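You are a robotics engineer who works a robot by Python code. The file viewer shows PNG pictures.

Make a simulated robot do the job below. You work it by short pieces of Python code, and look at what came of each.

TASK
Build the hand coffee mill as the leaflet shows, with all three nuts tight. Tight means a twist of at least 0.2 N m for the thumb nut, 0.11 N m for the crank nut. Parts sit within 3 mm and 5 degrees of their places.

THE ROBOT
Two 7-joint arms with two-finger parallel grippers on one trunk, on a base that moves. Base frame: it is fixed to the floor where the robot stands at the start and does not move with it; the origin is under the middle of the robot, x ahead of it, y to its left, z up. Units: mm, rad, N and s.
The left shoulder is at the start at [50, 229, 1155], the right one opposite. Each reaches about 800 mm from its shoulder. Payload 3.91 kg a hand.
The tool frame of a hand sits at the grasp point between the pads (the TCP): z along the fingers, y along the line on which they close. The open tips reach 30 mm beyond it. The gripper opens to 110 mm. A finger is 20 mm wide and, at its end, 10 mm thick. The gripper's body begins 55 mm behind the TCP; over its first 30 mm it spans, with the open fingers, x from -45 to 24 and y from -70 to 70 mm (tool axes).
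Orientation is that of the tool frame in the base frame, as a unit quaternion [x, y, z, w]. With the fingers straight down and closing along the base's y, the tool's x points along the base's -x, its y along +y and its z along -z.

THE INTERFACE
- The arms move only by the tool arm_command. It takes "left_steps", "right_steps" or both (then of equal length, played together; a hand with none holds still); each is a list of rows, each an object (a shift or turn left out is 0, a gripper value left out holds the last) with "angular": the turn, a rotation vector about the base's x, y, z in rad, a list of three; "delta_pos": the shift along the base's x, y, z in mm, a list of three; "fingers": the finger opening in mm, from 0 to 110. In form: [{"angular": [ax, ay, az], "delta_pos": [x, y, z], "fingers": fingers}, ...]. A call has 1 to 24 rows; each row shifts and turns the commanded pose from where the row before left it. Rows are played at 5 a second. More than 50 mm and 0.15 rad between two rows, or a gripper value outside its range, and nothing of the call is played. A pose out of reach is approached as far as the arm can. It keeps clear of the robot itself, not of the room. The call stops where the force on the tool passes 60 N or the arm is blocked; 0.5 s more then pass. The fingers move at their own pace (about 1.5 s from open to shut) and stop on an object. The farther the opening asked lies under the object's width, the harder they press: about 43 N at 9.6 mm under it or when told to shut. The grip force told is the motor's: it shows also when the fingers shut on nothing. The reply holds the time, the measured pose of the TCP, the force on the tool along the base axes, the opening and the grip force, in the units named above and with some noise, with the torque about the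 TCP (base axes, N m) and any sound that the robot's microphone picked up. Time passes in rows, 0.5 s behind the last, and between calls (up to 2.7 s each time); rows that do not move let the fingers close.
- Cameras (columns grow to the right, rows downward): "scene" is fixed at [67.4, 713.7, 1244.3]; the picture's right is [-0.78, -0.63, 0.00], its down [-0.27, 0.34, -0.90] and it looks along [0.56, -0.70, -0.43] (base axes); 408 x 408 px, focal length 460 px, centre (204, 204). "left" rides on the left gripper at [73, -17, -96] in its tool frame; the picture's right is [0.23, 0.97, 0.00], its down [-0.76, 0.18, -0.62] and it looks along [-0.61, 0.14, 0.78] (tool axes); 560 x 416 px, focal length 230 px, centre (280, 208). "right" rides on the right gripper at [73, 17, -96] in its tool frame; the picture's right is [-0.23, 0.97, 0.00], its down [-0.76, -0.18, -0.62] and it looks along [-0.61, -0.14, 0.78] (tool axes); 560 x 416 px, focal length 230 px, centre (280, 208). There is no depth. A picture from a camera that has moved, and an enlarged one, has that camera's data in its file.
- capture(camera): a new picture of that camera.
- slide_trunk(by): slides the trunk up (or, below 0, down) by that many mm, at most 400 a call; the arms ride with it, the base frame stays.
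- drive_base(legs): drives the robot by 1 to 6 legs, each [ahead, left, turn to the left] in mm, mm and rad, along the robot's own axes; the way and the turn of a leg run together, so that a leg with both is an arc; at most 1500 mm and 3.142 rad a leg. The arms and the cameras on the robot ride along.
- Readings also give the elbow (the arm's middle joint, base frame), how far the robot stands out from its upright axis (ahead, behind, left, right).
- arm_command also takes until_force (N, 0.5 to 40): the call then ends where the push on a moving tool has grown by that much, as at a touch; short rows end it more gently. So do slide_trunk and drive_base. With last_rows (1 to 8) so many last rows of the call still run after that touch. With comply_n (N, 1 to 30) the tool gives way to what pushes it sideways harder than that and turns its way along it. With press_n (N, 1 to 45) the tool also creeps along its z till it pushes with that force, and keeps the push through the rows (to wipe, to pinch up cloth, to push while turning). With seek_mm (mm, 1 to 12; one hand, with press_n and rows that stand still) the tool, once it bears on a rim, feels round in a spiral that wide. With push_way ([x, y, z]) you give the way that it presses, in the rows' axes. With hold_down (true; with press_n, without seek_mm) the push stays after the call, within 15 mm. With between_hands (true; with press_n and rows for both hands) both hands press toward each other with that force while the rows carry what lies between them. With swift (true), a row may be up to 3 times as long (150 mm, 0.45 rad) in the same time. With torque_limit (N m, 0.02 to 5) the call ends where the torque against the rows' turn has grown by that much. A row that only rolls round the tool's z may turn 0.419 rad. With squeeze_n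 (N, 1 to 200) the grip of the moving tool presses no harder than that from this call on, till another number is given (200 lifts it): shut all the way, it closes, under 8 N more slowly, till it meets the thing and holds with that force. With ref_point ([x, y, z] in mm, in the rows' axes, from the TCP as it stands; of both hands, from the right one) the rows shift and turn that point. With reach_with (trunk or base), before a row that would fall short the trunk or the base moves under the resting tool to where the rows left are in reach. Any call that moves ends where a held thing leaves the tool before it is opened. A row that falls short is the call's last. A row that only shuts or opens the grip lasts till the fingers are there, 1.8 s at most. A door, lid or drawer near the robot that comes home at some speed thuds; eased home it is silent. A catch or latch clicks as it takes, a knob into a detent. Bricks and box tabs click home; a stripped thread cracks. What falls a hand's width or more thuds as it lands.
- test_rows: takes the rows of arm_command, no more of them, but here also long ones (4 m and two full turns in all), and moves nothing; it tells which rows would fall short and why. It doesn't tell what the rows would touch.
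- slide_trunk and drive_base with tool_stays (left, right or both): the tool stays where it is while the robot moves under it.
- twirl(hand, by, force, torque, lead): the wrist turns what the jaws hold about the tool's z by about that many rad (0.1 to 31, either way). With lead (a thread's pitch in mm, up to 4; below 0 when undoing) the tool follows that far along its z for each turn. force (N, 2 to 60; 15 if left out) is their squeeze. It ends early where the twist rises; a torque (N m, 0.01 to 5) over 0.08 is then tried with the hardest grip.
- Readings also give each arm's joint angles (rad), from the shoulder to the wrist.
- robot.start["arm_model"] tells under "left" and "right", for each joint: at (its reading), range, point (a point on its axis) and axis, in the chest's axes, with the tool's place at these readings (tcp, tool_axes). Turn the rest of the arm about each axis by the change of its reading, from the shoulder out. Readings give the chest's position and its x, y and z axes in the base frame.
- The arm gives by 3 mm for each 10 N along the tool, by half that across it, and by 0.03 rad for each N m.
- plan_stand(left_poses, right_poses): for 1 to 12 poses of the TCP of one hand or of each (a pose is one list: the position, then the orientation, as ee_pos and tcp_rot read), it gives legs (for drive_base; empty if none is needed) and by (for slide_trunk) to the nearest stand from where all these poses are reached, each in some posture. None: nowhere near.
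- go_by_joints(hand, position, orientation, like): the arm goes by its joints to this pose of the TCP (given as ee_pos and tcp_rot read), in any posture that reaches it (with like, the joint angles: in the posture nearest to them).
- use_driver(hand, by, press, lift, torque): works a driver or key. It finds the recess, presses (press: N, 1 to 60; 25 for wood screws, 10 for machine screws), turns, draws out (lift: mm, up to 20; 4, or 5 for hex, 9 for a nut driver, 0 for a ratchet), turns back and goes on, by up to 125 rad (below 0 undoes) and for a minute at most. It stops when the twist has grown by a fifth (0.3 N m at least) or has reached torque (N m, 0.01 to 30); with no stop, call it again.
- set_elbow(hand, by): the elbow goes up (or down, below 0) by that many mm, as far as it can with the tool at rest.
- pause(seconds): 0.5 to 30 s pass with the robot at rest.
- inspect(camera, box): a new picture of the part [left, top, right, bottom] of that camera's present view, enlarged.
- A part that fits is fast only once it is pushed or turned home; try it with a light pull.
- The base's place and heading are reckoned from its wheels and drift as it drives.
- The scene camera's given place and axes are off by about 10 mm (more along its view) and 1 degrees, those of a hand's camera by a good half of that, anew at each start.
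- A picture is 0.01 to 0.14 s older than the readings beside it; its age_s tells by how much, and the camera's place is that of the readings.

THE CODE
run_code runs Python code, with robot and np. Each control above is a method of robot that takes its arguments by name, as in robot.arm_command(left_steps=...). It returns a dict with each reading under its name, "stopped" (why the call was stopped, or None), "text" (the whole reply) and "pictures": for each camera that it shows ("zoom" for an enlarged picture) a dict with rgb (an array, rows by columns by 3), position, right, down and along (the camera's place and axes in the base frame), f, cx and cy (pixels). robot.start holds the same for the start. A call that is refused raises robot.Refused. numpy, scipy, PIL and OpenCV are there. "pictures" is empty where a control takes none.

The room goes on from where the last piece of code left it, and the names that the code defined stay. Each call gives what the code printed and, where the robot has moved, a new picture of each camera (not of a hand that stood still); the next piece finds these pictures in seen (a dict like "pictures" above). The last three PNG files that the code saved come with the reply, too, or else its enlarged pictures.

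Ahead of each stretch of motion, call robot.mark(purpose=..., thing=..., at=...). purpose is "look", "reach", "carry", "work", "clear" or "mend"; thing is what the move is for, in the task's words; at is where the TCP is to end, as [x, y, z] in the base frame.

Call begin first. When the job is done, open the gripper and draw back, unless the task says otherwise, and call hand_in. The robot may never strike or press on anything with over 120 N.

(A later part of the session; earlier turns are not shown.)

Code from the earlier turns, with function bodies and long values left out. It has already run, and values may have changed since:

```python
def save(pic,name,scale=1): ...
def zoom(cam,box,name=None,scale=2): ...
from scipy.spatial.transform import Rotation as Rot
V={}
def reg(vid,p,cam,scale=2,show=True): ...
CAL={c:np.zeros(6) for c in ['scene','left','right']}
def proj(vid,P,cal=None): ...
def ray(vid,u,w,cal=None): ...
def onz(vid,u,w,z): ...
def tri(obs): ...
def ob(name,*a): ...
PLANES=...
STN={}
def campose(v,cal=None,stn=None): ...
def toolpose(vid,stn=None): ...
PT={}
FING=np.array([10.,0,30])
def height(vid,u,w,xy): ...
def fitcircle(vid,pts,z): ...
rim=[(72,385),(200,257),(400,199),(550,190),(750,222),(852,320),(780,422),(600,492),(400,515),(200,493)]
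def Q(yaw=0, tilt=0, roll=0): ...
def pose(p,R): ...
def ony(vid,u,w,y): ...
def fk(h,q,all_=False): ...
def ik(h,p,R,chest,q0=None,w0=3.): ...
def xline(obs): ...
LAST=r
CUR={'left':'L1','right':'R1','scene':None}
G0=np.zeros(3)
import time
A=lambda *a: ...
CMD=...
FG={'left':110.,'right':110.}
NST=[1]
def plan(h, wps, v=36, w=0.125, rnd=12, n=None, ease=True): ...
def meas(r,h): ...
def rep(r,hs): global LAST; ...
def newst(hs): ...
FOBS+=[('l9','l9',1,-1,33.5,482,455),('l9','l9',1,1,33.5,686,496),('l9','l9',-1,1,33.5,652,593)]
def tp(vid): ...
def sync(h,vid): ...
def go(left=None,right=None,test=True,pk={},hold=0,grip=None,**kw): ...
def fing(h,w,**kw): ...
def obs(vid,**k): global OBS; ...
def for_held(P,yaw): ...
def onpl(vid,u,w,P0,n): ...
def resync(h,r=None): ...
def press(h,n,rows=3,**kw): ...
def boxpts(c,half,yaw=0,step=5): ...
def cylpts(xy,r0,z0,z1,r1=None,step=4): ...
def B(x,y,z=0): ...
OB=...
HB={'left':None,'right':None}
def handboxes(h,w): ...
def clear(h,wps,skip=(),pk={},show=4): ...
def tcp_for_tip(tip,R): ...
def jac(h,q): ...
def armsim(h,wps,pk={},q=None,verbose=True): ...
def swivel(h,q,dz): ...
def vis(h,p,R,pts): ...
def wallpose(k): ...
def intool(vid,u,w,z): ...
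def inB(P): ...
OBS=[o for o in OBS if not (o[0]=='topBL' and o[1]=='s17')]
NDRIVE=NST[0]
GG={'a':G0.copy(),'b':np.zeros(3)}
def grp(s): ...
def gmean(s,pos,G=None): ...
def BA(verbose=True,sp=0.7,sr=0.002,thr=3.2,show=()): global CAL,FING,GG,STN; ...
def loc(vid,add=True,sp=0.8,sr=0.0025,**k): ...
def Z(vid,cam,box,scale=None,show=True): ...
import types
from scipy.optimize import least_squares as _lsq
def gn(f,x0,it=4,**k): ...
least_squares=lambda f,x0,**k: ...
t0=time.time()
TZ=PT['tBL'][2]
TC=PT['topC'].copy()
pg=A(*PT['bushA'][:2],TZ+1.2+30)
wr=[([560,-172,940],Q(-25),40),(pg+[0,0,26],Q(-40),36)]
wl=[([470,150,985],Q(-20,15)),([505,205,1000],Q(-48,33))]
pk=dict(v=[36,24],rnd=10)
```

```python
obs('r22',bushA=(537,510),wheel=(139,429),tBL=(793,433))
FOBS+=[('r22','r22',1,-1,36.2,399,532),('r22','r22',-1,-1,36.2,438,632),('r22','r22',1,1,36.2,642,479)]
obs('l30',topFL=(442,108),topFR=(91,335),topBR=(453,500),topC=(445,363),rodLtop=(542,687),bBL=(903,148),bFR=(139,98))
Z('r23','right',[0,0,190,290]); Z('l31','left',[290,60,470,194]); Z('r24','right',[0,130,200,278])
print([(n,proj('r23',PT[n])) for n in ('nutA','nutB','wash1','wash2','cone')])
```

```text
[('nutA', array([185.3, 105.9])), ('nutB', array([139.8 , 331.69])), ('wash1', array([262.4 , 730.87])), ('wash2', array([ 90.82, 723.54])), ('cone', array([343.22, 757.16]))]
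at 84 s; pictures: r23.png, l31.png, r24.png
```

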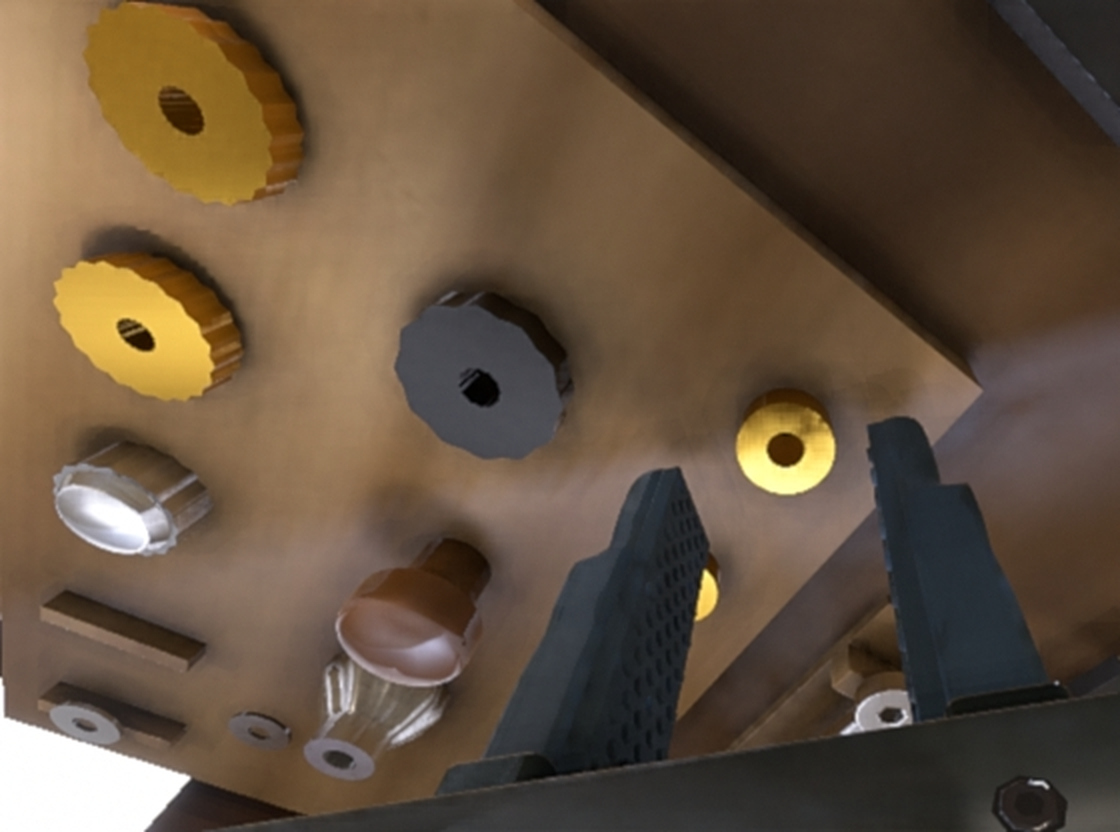

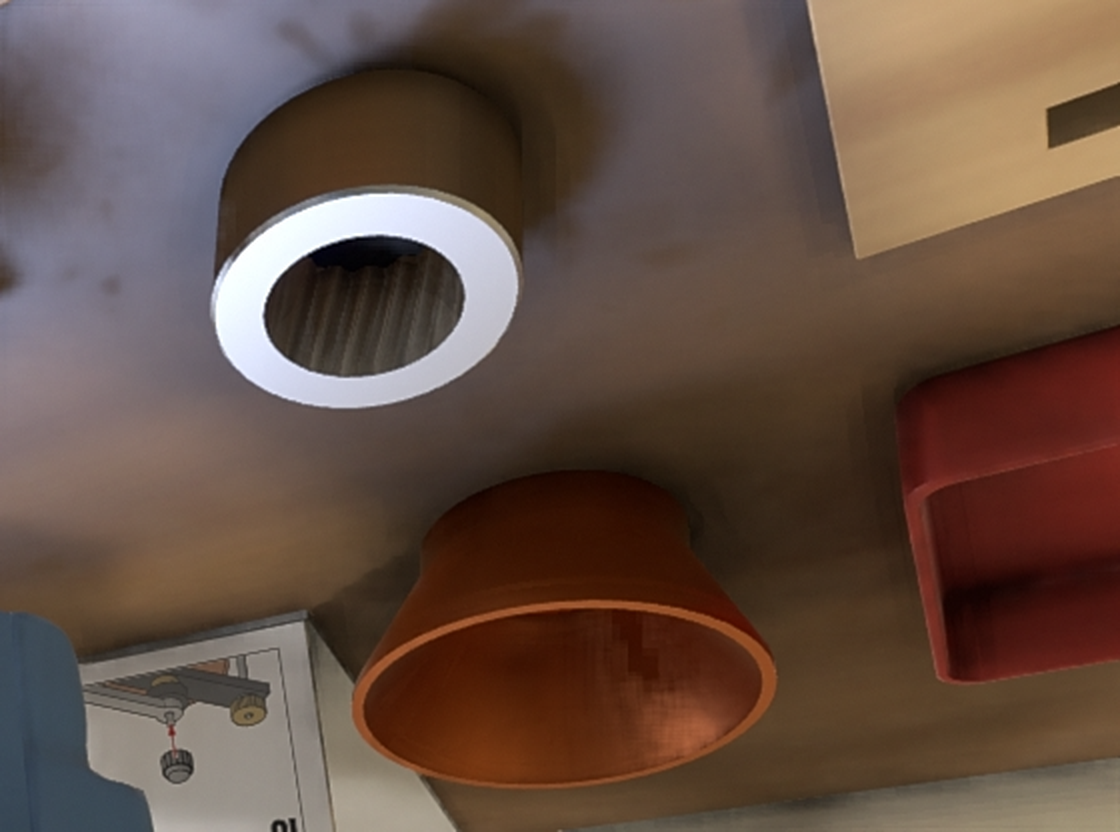

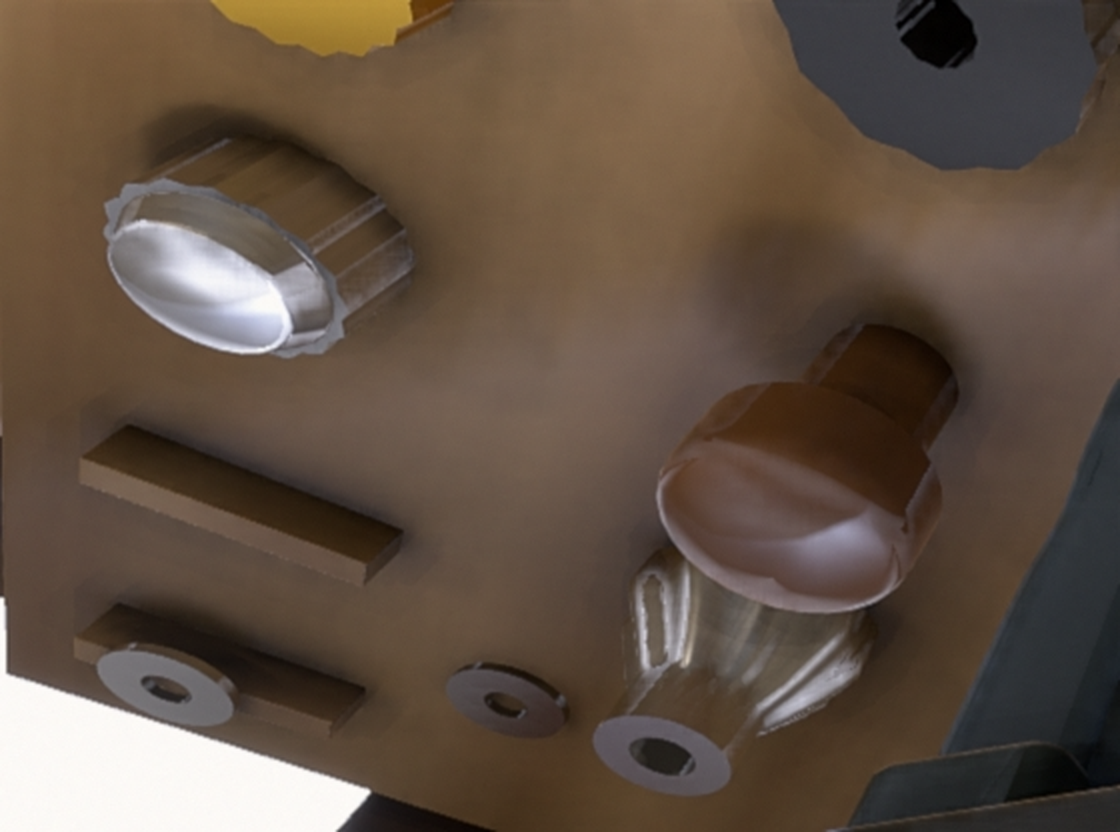

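```python
obs('r23',nutA=(181,110),nutB=(135,335),wheel=(479,387),bushA=(785,449),crankH=(890,715),tBL=(982,387))
obs('r24',wash1=(507,704),wash2=(166,689),cone=(662,756),tFR=(6,673))
obs('l31',ring=(364,307))
BA(show=['bushA','cone','wheel','wash1','wash2','nutA','nutB','topC','ring'])
TC=PT['topC'].copy(); TZ=PT['tBL'][2]; ZT=PT['bFRlow'][2]
def circ(views,x0):
    def f(x): return np.concatenate([[np.linalg.norm(onz(v,*q,x[2])[:2]-x[:2])-x[3] for q in pts] for v,pts in views])
    s=_lsq(f,x0); return s.x,np.abs(s.fun).max()
print('table',ZT,'hopper rim',circ([('s6',rim),('l8',[(99,686),(150,594),(270,563),(400,610),(456,715),(400,803),(150,782)]),('l31',[(353,712),(430,630),(590,599),(740,625),(777,680),(700,755),(550,788),(420,773)])],[760,188,855,51]))
print('hopper foot',fitcircle('l31',[(421,555),(440,517),(500,484),(570,470),(640,477),(683,502)],ZT),fitcircle('l8',[(212,555),(240,534),(290,524),(340,533),(380,560)],ZT),fitcircle('l8',[(228,627),(260,675),(300,684),(345,670),(364,635)],ZT+3))
print('ring',fitcircle('l31',[(211,315),(260,226),(390,185),(490,210),(523,280),(470,370),(340,409),(245,382)],PT['ring'][2]-0.5),fitcircle('l31',[(264,317),(375,236),(465,297),(350,377)],PT['ring'][2]))
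sync('right','r22')
pg=A(*PT['bushA'][:2],TZ+1.3+30)
r=go(right=[(pg,Q(-40),31)],pk=dict(v=10),hold=1,grip=10)
Z('r25','right',[200,80,360,199])
```

```text
cost 161.4306271191582 971 387
  big ('w1BL', 'l9', 883, 720) [-3.2  -0.53]
left [-2.45  3.93 -4.99] [-0.11  0.09  0.43]
right [4.23 2.95 9.72] [ 0.19 -0.09  0.08]
finger [ 9.7   0.77 30.12] Gb [ 0.11 -0.9  -0.02]
bushA [ 554.63 -171.21  825.02]
cone [ 503.94 -312.48  845.88]
wheel [ 494.54 -197.61  825.92]
wash1 [ 475.45 -361.83  817.33]
wash2 [ 433.66 -376.33  825.39]
nutA [ 439.47 -180.01  828.15]
nutB [ 436.85 -226.29  828.17]
topC [552.89   8.33 899.67]
ring [630.66 187.38 830.12]
table 802.3467759138204 hopper rim (array([770.24, 186.11, 850.26,  51.81]), np.float64(2.326902163502858))
hopper foot (array([768.95, 186.61]), np.float64(34.568560338543215), np.float64(0.2632336387390595)) (array([769.08, 186.44]), np.float64(33.61976058707865), np.float64(0.16934372081134086)) (array([773.92, 185.79]), np.float64(21.572736977274975), np.float64(0.4826305862246443))
ring (array([631.3 , 186.93]), np.float64(30.247491736040683), np.float64(0.6645427130497552)) (array([631.62, 186.9 ]), np.float64(19.23063646095806), np.float64(0.0539723257637732))
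sync [ 0.37 -0.31 -0.59] [ 2.28  0.14 -2.3 ]
right p [ 552.9 -171.8  848.2] dp [-1.73 -0.59  1.14] dR [ 3.25  3.08 -2.32] F [-0.6, -0.5, 0.1] M [0.0, 0.01, 0.01] w 20.5 g 42.9 
   q [ 1.07  1.27 -1.38  1.9  -1.8   1.35 -1.81] el [311.5, -328.8, 1106.9]
t 85.8 stopped None chest [158.3, 189.9, 1157.7] ["right joints allow a turn about the tool's z of: [4.712, -1.222]"]
at 86 s; pictures: scene, right, r25.png
```

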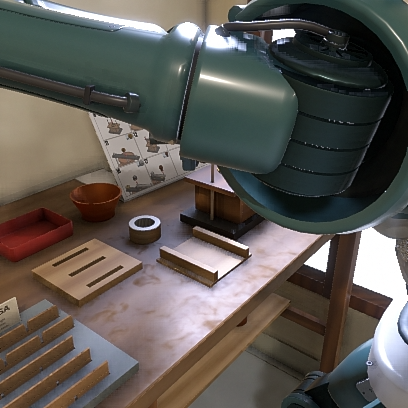

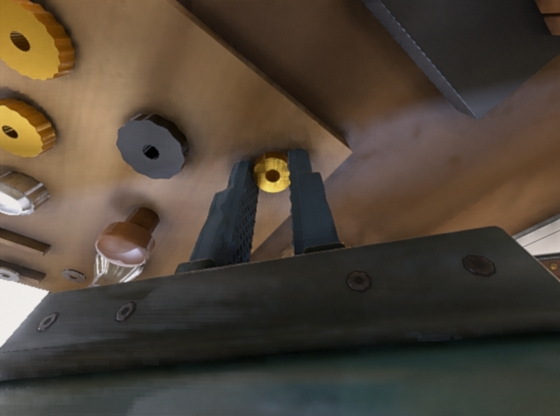

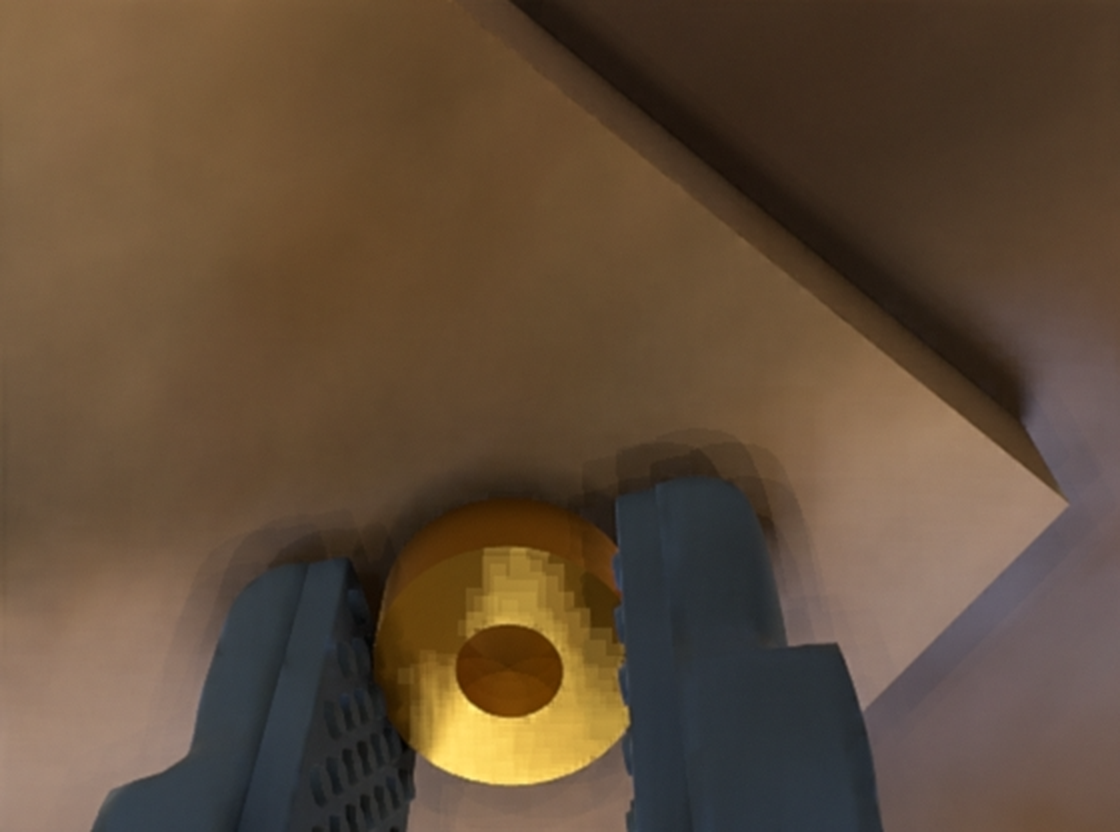

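```python
p,R=loc('r25',tBL=(1069,501))
zt_=p[2]-PT['bushA'][2]; ho=intool('r25',510,670,zt_); print('bush top in tool',ho)
sync('right','r25')
HB['right']=(ho+[0,0,9],A(11,11,9),Rot.identity(),21)
Rt=Q(-90); pt=TC+[0,0,9.4]-Rt.apply(ho); print(pt)
c=CMD['right'][0]
wr=[(c+[0,0,30],),(c+[-8,0,110],Q(-50)),([520,-100,1045],Q(-75)),([540,-10,1035],Rt),(pt+[0,0,50],),(pt+[0,0,17],)]
pk=dict(v=[18,40,44,44,36,16],rnd=10)
clear('right',wr,pk=pk); armsim('right',wr,pk=pk); go(right=wr,pk=pk,test='only')
```

```text
loc [-0.48  0.23 -0.3 ] [0.34 0.76 0.06] res {}
 tool [ 554.22 -171.88  848.31] vs cmd [-0.4  -0.67  1.26] [ 0.69  1.1  -3.42]
bush top in tool [ 0.12  0.1  23.3 ]
sync [-0.4  -0.67  1.26] [ 0.69  1.1  -3.42]
[552.79   8.21 932.36]
right 15 rows; tray/held 0@0, table/held 8@0, top/held 9@14, rodR/held 11@9, nuts/fin-1 27@0, rodL/cam 37@14
right q end [ 1.3   0.85 -1.32  2.07 -1.71  1.69 -0.39] elbow end [ 420.03 -259.93 1103.77] min y [ 296.27 -336.32 1137.04] joint margin [1.52 1.23 1.2  0.37 1.07 0.16 1.2 ]
TEST 15 every row is in reach
at 86 s; pictures: scene
```

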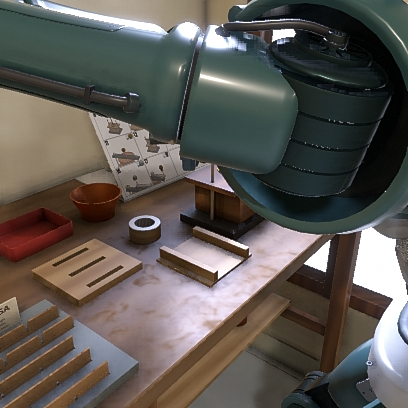

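```python
wr=[(c+[0,0,30],),(c+[-18,0,105],Q(-50)),([497,-72,985],Q(-75)),([530,0,980],Rt),(pt+[0,0,17],)]
pk=dict(v=[18,40,40,36,18],rnd=10)
clear('right',wr,pk=pk)
robot.mark(purpose='carry',thing='lower bush',at=pt.tolist())
r=go(right=wr,pk=pk)
Z('r26','right',[170,0,400,240]); newst(['left']); Z('l32','left',[140,120,250,202])
print([(n,proj('r26',PT[n])) for n in ('topC','rodLtop','topFL','topBL')])
```

```text
right 14 rows; tray/held 0@0, table/held 8@0, top/held 9@13, rodR/body2 16@2, nuts/fin-1 27@0, rodL/cam 37@13
right p [550.2   7.6 947.5] dp [-2.59 -0.61 -1.86] dR [-0.    2.83  5.66] F [-0.1, 0.0, -0.1] M [0.03, 0.01, -0.03] w 20.5 g 43.8 
   q [ 1.31  0.85 -1.33  2.07 -1.7   1.69 -0.39] el [420.6, -261.7, 1105.7]
t 89.0 stopped None chest [159.7, 188.3, 1155.9] ["right joints allow a turn about the tool's z of: [3.316, -2.618]"]
[('topC', array([523.78, 533.86])), ('rodLtop', array([ -60.44, -175.86])), ('topFL', array([-65.48,  30.35])), ('topBL', array([ 835.91, -311.76]))]
at 89 s; pictures: scene, right, r26.png, l32.png
```

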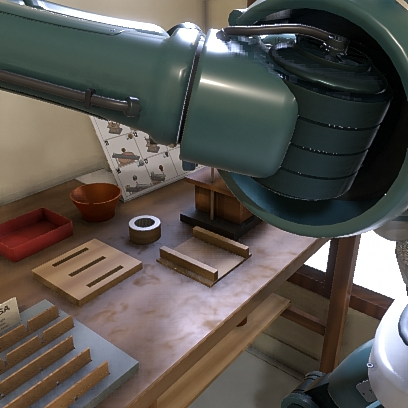

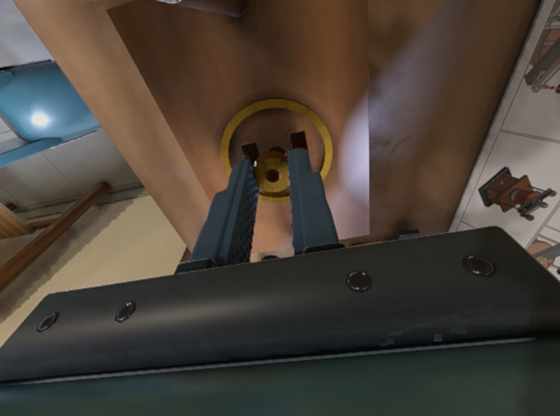

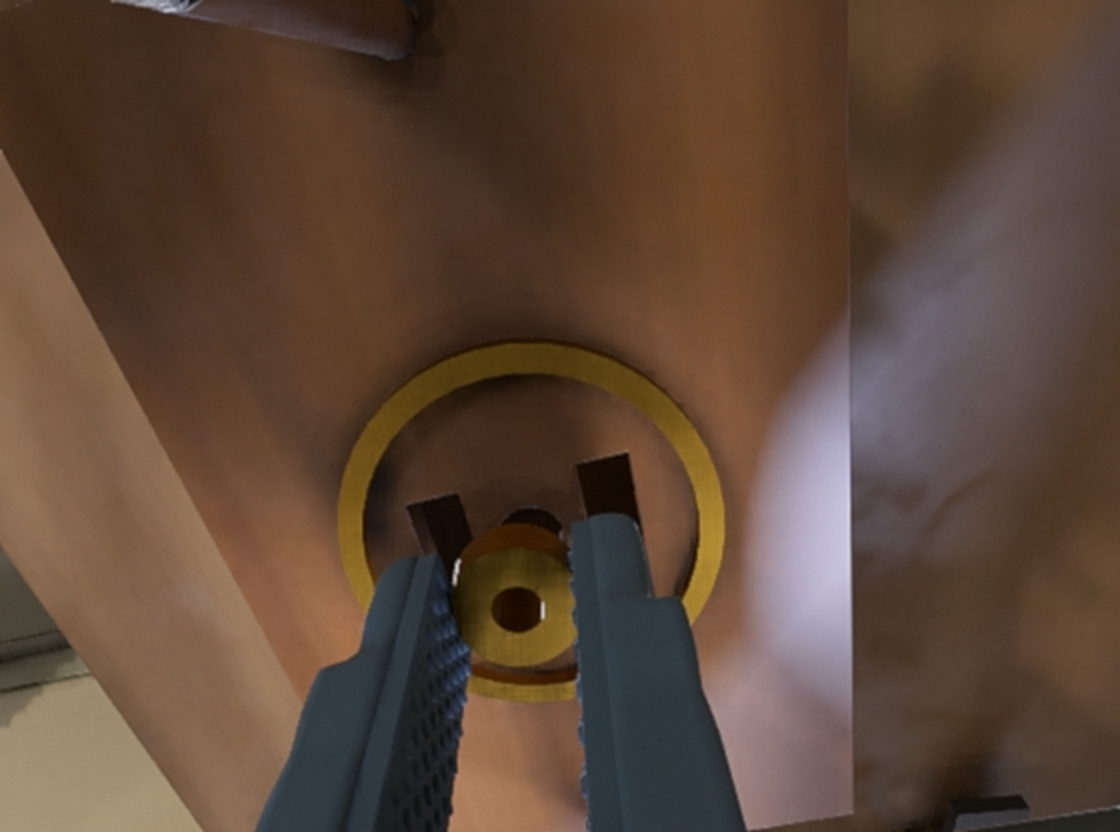

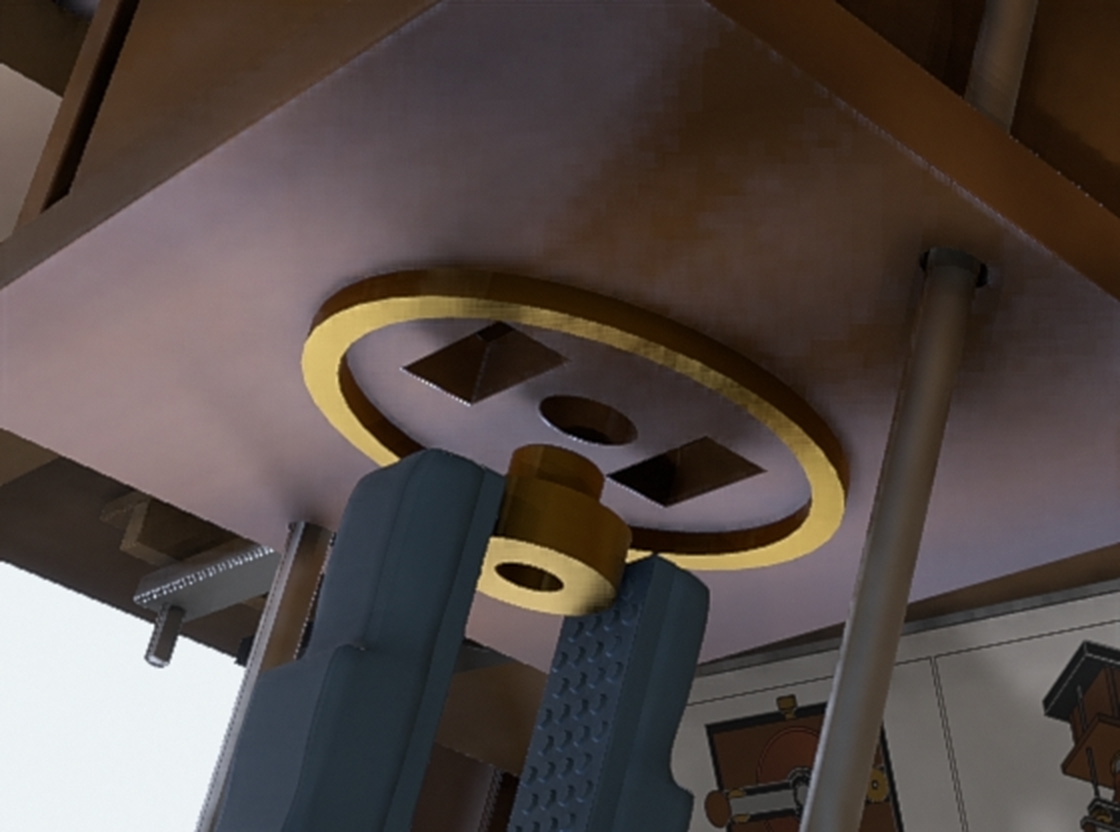

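```python
obs('l32',fFR=(402,368),fFL=(503,320),fBL=(571,360),fBR=(472,405),kFR=(607,475),kFL=(708,436),kBL=(768,470),kBR=(667,507),topC=(588,420),pinTop=(157,659))
obs('r21',fFR=(757,207),fFL=(883,192),fBL=(863,250),fBR=(737,265),kFR=(703,376),kFL=(818,361),kBL=(799,411),kBR=(686,423))
obs('r26',fFL=(406,505),fBL=(459,493),kFL=(575,464),kBL=(629,452),topBR=(853,814))
PLANES['top']+=['fFR','fFL','fBL','fBR','kFR','kFL','kBL','kBR']
BA(show=['topC','fFL','kBR']); TC=PT['topC'].copy()
p,R=tp('r26'); print('own',p+R.apply(ho),(R*Rt.inv()).as_rotvec()*1000,'tri',tri([('r26',518,609),('l32',529,577)]))
```

```text
cost 172.31245408085917 1045 429
  big ('w1BL', 'l9', 883, 720) [-3.22 -0.55]
left [-2.43  3.83 -4.94] [-0.15  0.1   0.42]
right [4.12 2.93 9.84] [ 0.19 -0.06  0.08]
finger [ 9.69  0.73 30.11] Gb [-0.2  -0.41  0.22]
topC [552.95   8.35 899.83]
fFL [532.68  20.03 899.68]
kBR [574.02  -3.18 899.73]
own [551.24   8.34 924.1 ] [-0.7   5.5   7.97] tri (array([551.1 ,   8.34, 924.3 ]), [0.2345070960821879, 0.23450709608216738])
at 89 s; pictures: none, as the robot has not moved
```

```python
def lower(h,vid,dxy,down,ho,force=8,first=4,level=None,v=4,**kw):
    sync(h,vid); c,R=CMD[h]; z0=LAST[h+'_ee_pos'][2]; Rn=R if level is None else level
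    d=A(dxy[0],dxy[1],0)+R.apply(ho)-Rn.apply(ho); d[2]=0
    r=go(**{h:[(c+d+[0,0,-first],Rn),(c+d+[0,0,-down],)]},pk=dict(v=[max(2,np.linalg.norm(d+[0,0,first])/2.5),v],rnd=0),until_force=force,**kw)
    print('sank',z0-r[h+'_ee_pos'][2])
    if r['stopped']: resync(h)
    return r
r=lower('right','r26',(1.75,0),19,ho,level=Rt)
Z('l33','left',[140,120,250,202])
```

```text
sync [-1.52  0.02 -1.96] [-0.7   5.5   7.97]
right p [552.    9.  939.7] dp [-0.89  0.78 11.3 ] dR [-2.83 -8.49 -2.83] F [-0.2, -0.5, 0.4] M [0.0, -0.02, -0.01] w 20.5 g 42.6 
   q [ 1.3   0.85 -1.34  2.07 -1.73  1.67 -0.38] el [422.6, -261.2, 1099.8]
t 90.9 stopped stopped in row 7 (right hand): the force on the tool changed by as much as was asked; the commanded pose now lies on the row's line, as far along as the tool got chest [159.6, 188.4, 1155.8] ["right joints allow a turn about the tool's z of: [3.491, -2.618]", "stopped in row 7 (right hand): the force on the tool changed by as much as was asked; the commanded pose now lies on the row's line, as far along as the tool got"]
sank 7.7999999999999545
at 91 s; pictures: scene, right, l33.png
```

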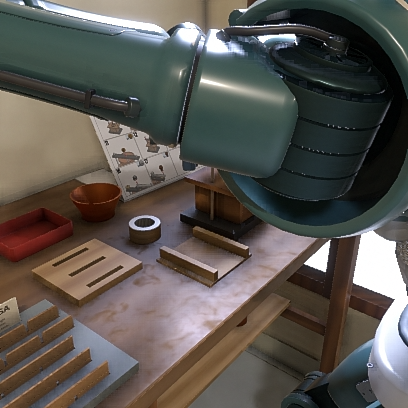

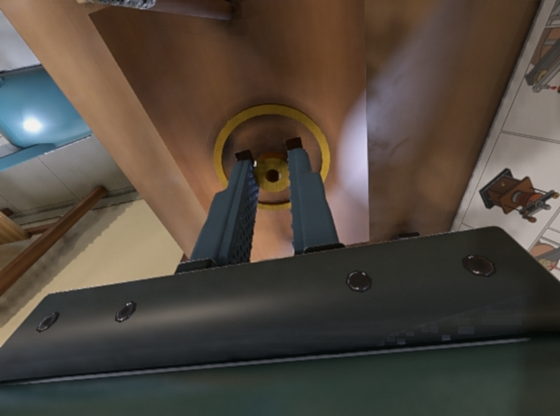

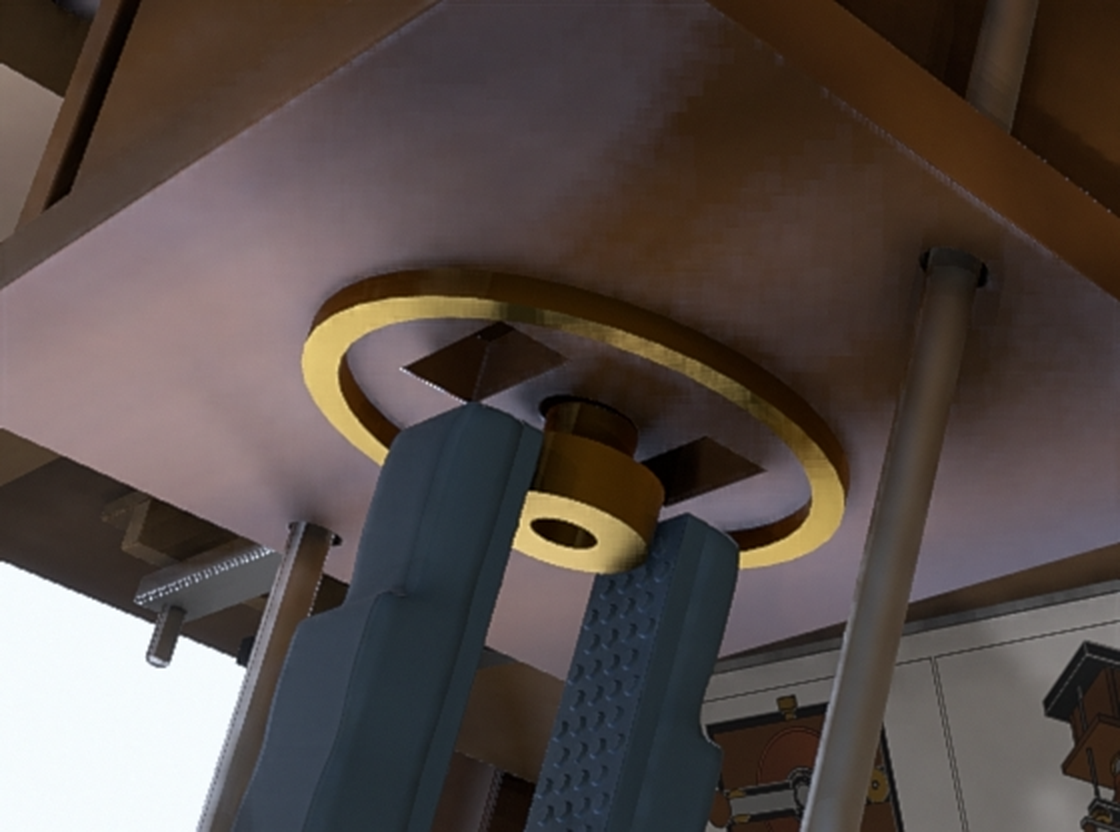

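```python
def seek(h,n=10,mm=2,rows=3,**kw):
    z0=LAST[h+'_ee_pos'][2]
    r=robot.arm_command(**{h+'_steps':[{'delta_pos':[0,0,0]}]*rows},press_n=n,seek_mm=mm,**kw); newst([h]); rep(r,[h]); resync(h,r); print('sank',z0-r[h+'_ee_pos'][2]); return r
print(onz('l33',563,533,916.4)-TC)
robot.mark(purpose='work',thing='lower bush',at=pt.tolist())
r=seek('right',10,2)
Z('l34','left',[140,120,250,202])
```

```text
[ 0.9  -0.29 16.57]
right p [552.1   5.6 931.5] dp [ 0.1 -3.4 -8.2] dR [ 5.66 -2.83 -2.83] F [0.9, 1.1, 0.0] M [0.04, 0.02, -0.02] w 20.5 g 42.7 
   q [ 1.28  0.87 -1.34  2.07 -1.74  1.66 -0.39] el [416.8, -262.5, 1096.3]
t 95.8 stopped stopped in row 3 (right hand): it sank and bears again, or is held from two sides; the commanded pose is now the measured one chest [159.7, 188.6, 1155.7] ["right joints allow a turn about the tool's z of: [3.491, -2.618]", 'the right tool went since the first touch: [-1.4, -2.5, -7.7]', 'stopped in row 3 (right hand): it sank and bears again, or is held from two sides; the commanded pose is now the measured one']
sank 8.200000000000045
at 96 s; pictures: scene, right, l34.png
```

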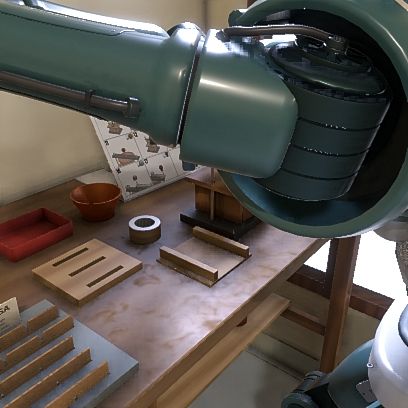

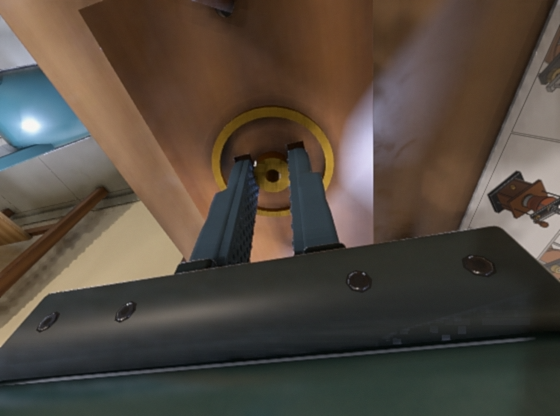

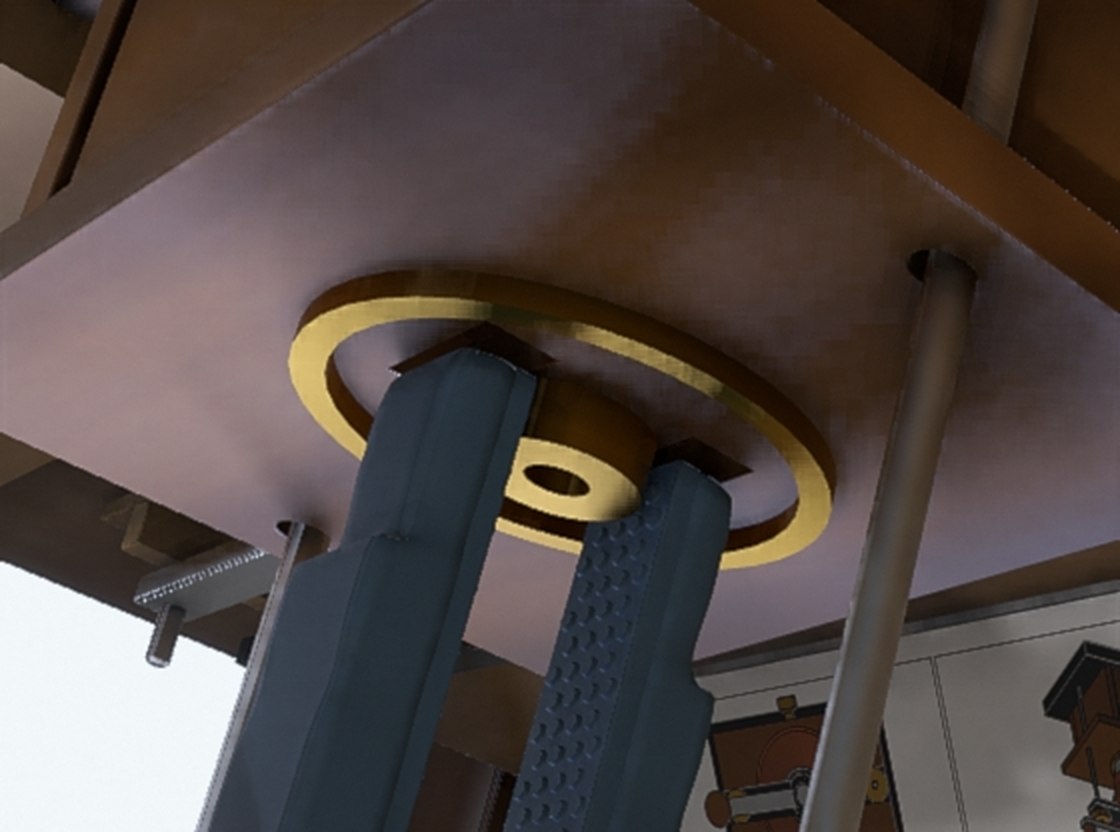

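```python
Z('l35','left',[110,90,330,253]); Z('r27','right',[60,0,400,253])
print(onz('l34',556,481,TC[2]+9.4)-TC, onz('l34',752,471,TC[2])-PT['kBL'], onz('l34',486,321,TC[2])-PT['fFL'],onz('l34',157,659,PT['pinTop'][2])-PT['pinTop'])
print('rod centre',(PT['rodLtop']+PT['rodRtop'])/2,TC)
```

```text
[-1.11 -1.76  9.4 ] [-1.03 -2.14  0.08] [-1.24 -1.75  0.15] [-0.28  0.76  0.  ]
rod centre [553.     7.69 994.81] [552.95   8.35 899.83]
at 96 s; pictures: l35.png, r27.png
```

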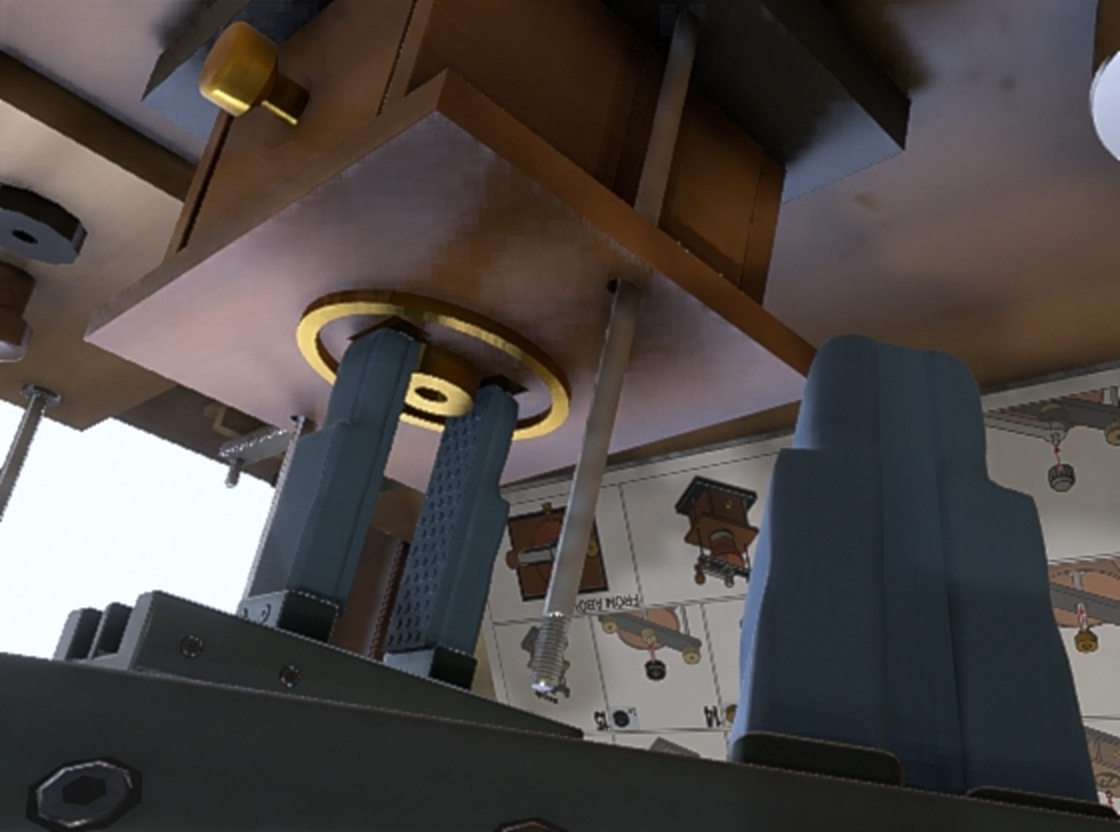

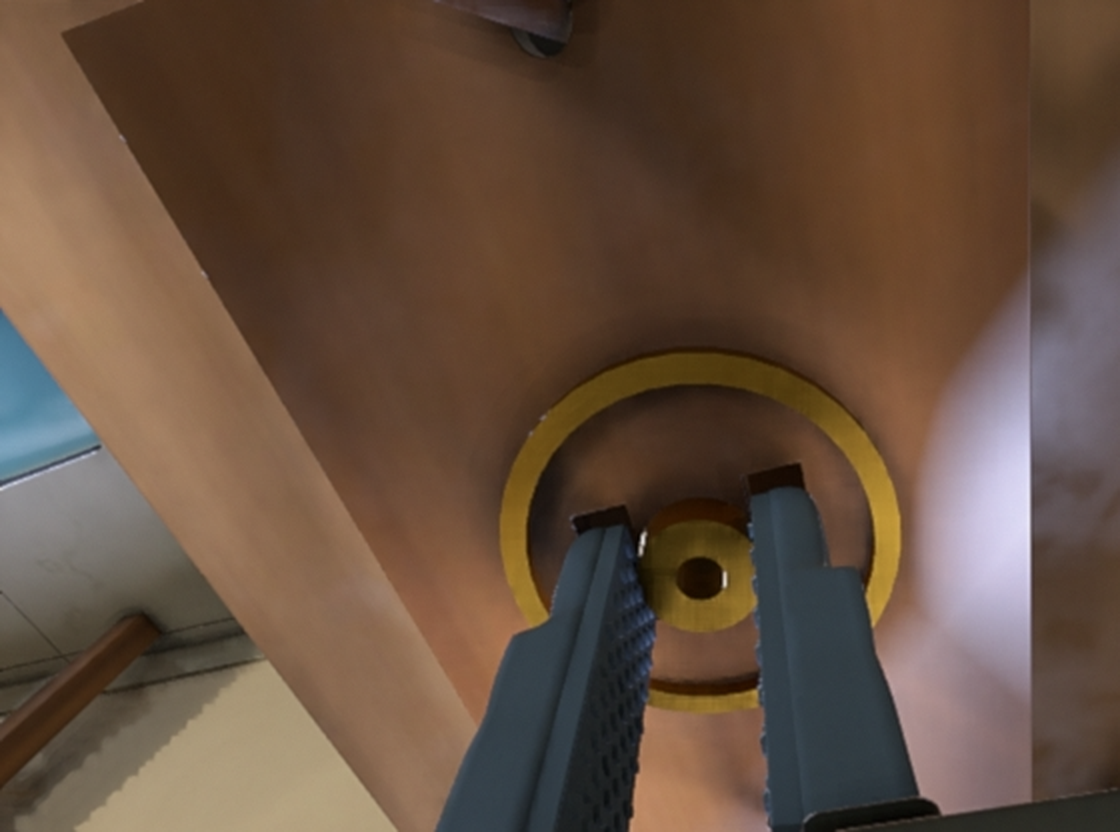

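```python
c=CMD['right'][0]
robot.mark(purpose='mend',thing='top plate',at=(c+[1.3,1.4,0]).tolist())
r=go(right=[(c+[1.3,1.4,0],)],pk=dict(v=1,n=2),hold=1)
Z('l36','left',[140,120,250,202])
```

```text
right p [553.3   7.8 932.5] dp [-0.1  0.8  1. ] dR [ 4.24 -4.24 -2.83] F [-0.3, -0.2, -0.4] M [-0.06, 0.02, 0.01] w 20.5 g 42.5 
   q [ 1.28  0.86 -1.35  2.06 -1.74  1.66 -0.39] el [420.9, -261.1, 1099.4]
t 96.7 stopped None chest [159.7, 188.3, 1155.9] ["right joints allow a turn about the tool's z of: [3.491, -2.618]"]
at 97 s; pictures: scene, l36.png
```

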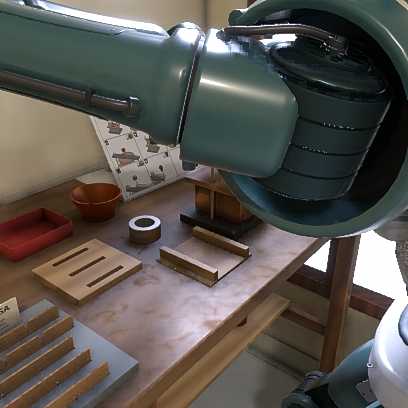

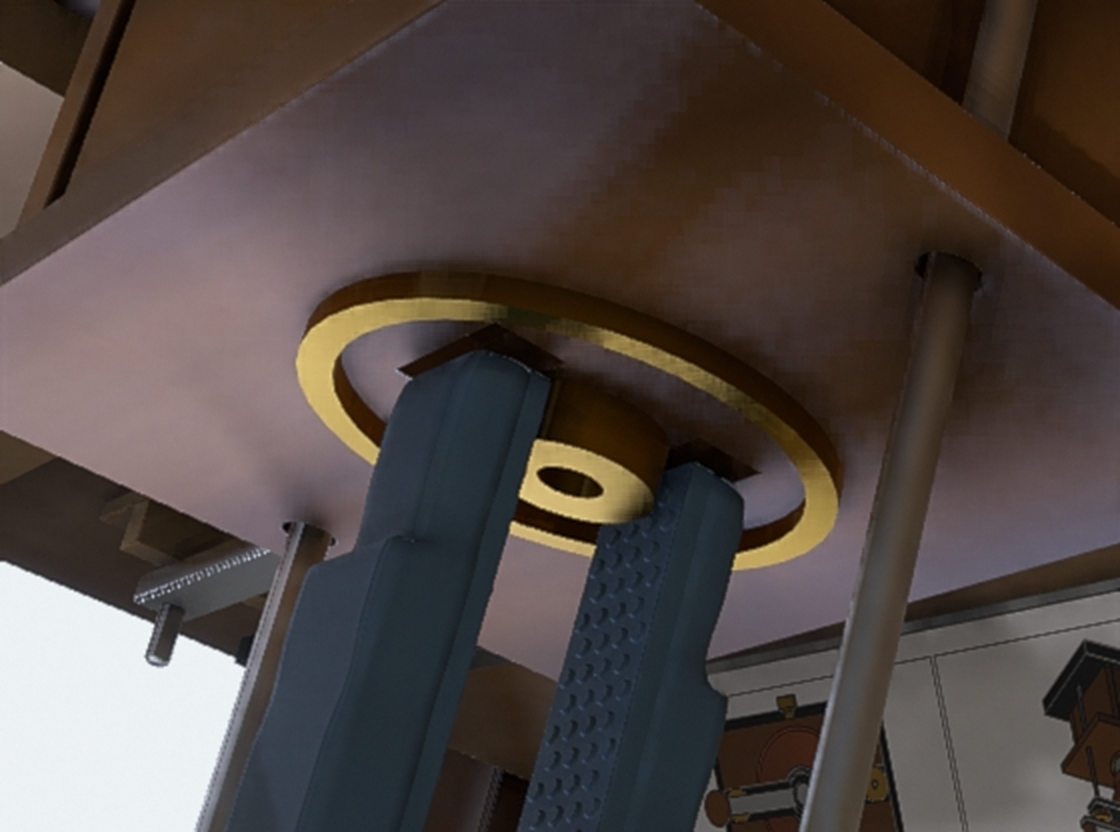

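```python
HB['right']=None
DN=onz('l36',570,482,TC[2]+9.4); print(DN, onz('l36',762,473,TC[2])-PT['kBL'], onz('l36',496,324,TC[2])-PT['fFL'])
OB['bush']=cylpts(DN,11,900,909.3)
c=CMD['right'][0]; FG['right']=31
Rg=Q(-90,8); pg=tcp_for_tip([554.6,-370.5,886],Rg); print(pg)
wr=[(c+[0,0,25],),([505,-40,985],),([505,-150,990],Q(-90,3)),(pg+[-5,20,75],Rg,30),(pg+[0,6,48],)]
pk=dict(v=[20,40,44,44,20],rnd=10)
clear('right',wr,pk=pk); armsim('right',wr,pk=pk)
robot.mark(purpose='clear',thing='lower bush',at=(c+[0,0,25]).tolist())
r=fing('right',31)
robot.mark(purpose='reach',thing='shaft',at=pg.tolist())
r=go(right=wr,pk=pk)
Z('r28','right',[140,0,400,230])
print([(n,proj('r28',PT[n])) for n in ('shaftTop','tBR','cone','wash1','crankH','pinTop','brR','bushB')])
```

```text
[553.17   7.89 909.23] [ 0.28 -1.59  0.08] [ 0.05 -1.49  0.15]
[ 554.6  -366.32  915.71]
right 14 rows; top/tip1 4@0, bush/tip-1 5@0, rodR/fin1 13@4, shaft/tip-1 14@13, rodL/cam 21@0, back/tip1 24@0
right q end [ 1.28  1.49 -1.27  1.6  -1.73  1.59 -1.46] elbow end [ 253.34 -348.19 1148.98] min y [ 247.38 -349.04 1153.06] joint margin [1.62 1.05 1.23 0.26 1.13 0.28 1.54]
right p [553.5   7.9 932.7] dp [0.1 0.9 1.2] dR [ 4.24 -4.24 -2.83] F [0.6, -0.2, -0.1] M [-0.02, 0.0, 0.01] w 30.8 g 0.0 
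   q [ 1.28  0.86 -1.35  2.06 -1.74  1.66 -0.39] el [420.9, -261.1, 1099.4]
t 97.2 stopped None chest [159.7, 188.4, 1155.9] ["right joints allow a turn about the tool's z of: [3.491, -2.618]"]
right p [ 556.1 -360.2  963.8] dp [1.5  0.12 0.09] dR [ 6.58 -2.72  1.61] F [-1.0, -0.2, 0.9] M [0.0, 0.02, -0.03] w 30.8 g 0.0 
   q [ 1.2   1.48 -1.18  1.59 -1.74  1.6  -1.47] el [255.2, -346.1, 1145.4]
t 100.4 stopped None chest [159.7, 188.4, 1155.9] ["right joints allow a turn about the tool's z of: [4.363, -1.396]"]
[('shaftTop', array([571.49, 605.36])), ('tBR', array([695.79, 457.17])), ('cone', array([253.39, 197.15])), ('wash1', array([278.  , 407.14])), ('crankH', array([ 878.37, -988.15])), ('pinTop', array([896.43,  67.26])), ('brR', array([1073.39,   56.87])), ('bushB', array([ 287.93, -731.71]))]
at 100 s; pictures: scene, right, r28.png
```

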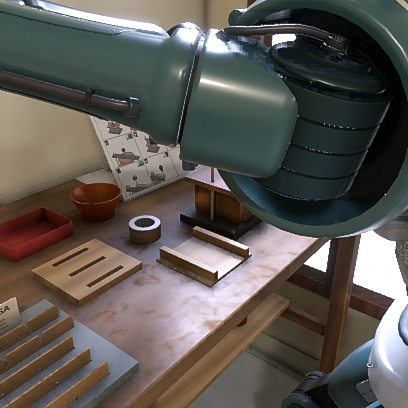

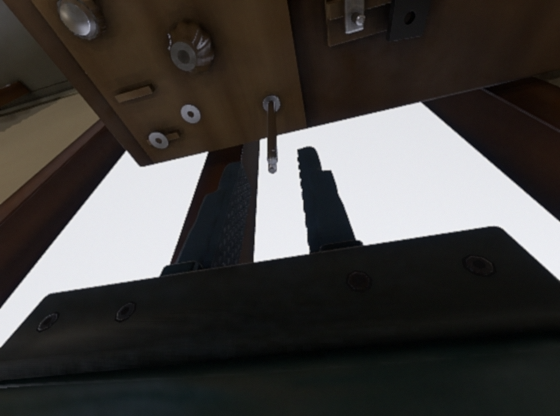

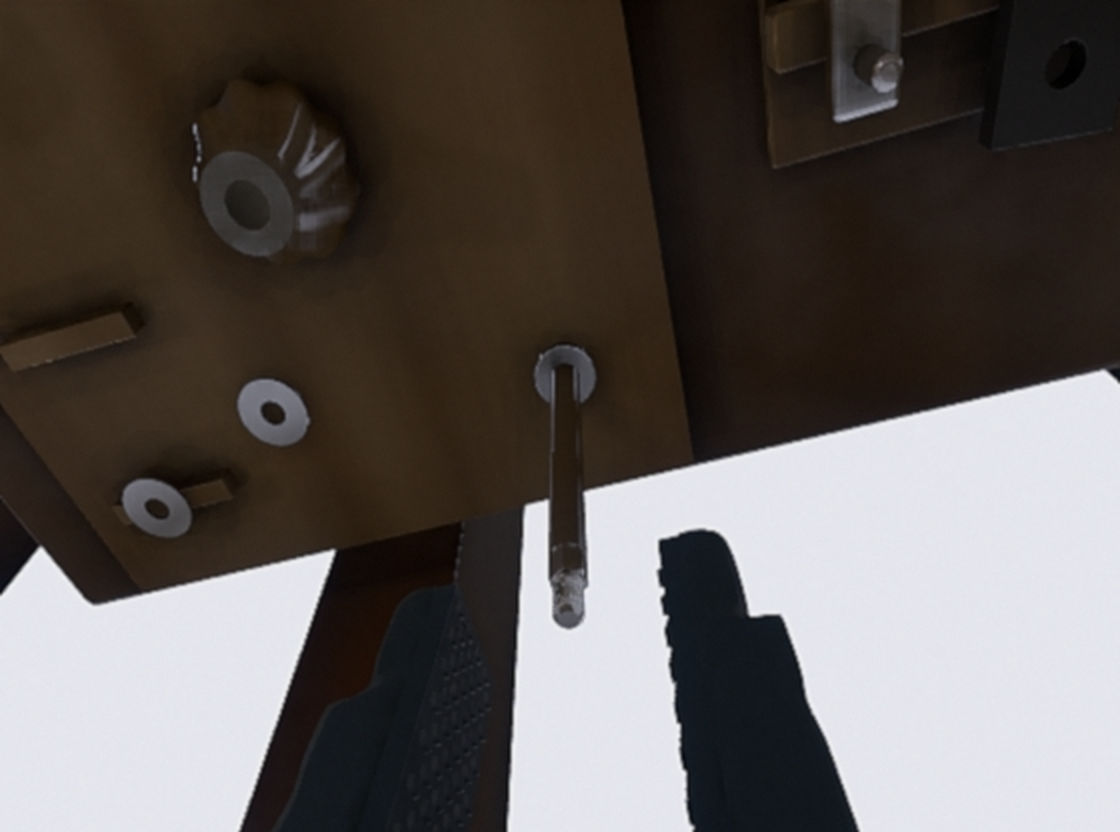

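```python
obs('r28',cone=(248,203),wash1=(273,412),wash2=(157,508),pinTop=(886,73),brR=(1066,64),tBR=(692,464),tFR=(143,590),shaftTop=(569,616),collar=(565,376))
obs('r20',collar=(308,396)); obs('r11',collar=(455,597)); obs('s8',collar=(469,667)); obs('r2',collar=(294,666))
BA(show=['shaftTop','collar','cone','wash1','wash2','pinTop','brR','tBR'])
p,R=tp('r28'); print(p-CMD['right'][0],(R*CMD['right'][1].inv()).as_rotvec()*1000)
Z('r29','right',[225,85,325,185])
```

```text
cost 180.72323882417786 1077 438
  big ('w1BL', 'l9', 883, 720) [-3.21 -0.53]
left [-2.38  3.85 -5.01] [-0.15  0.07  0.43]
right [4.16 2.93 9.73] [ 0.19 -0.08  0.09]
finger [ 9.7   0.76 30.12] Gb [-0.1  -0.55  0.67]
shaftTop [ 555.11 -370.68  925.18]
collar [ 555.16 -371.16  818.35]
cone [ 503.98 -312.46  845.9 ]
wash1 [ 475.49 -361.84  817.34]
wash2 [ 433.72 -376.31  825.38]
pinTop [ 631.81 -322.    841.14]
brR [ 672.39 -331.88  825.88]
tBR [ 584.54 -404.97  815.76]
[2.33 0.2  0.49] [ 4.75 -3.49  2.3 ]
at 100 s; pictures: r29.png
```

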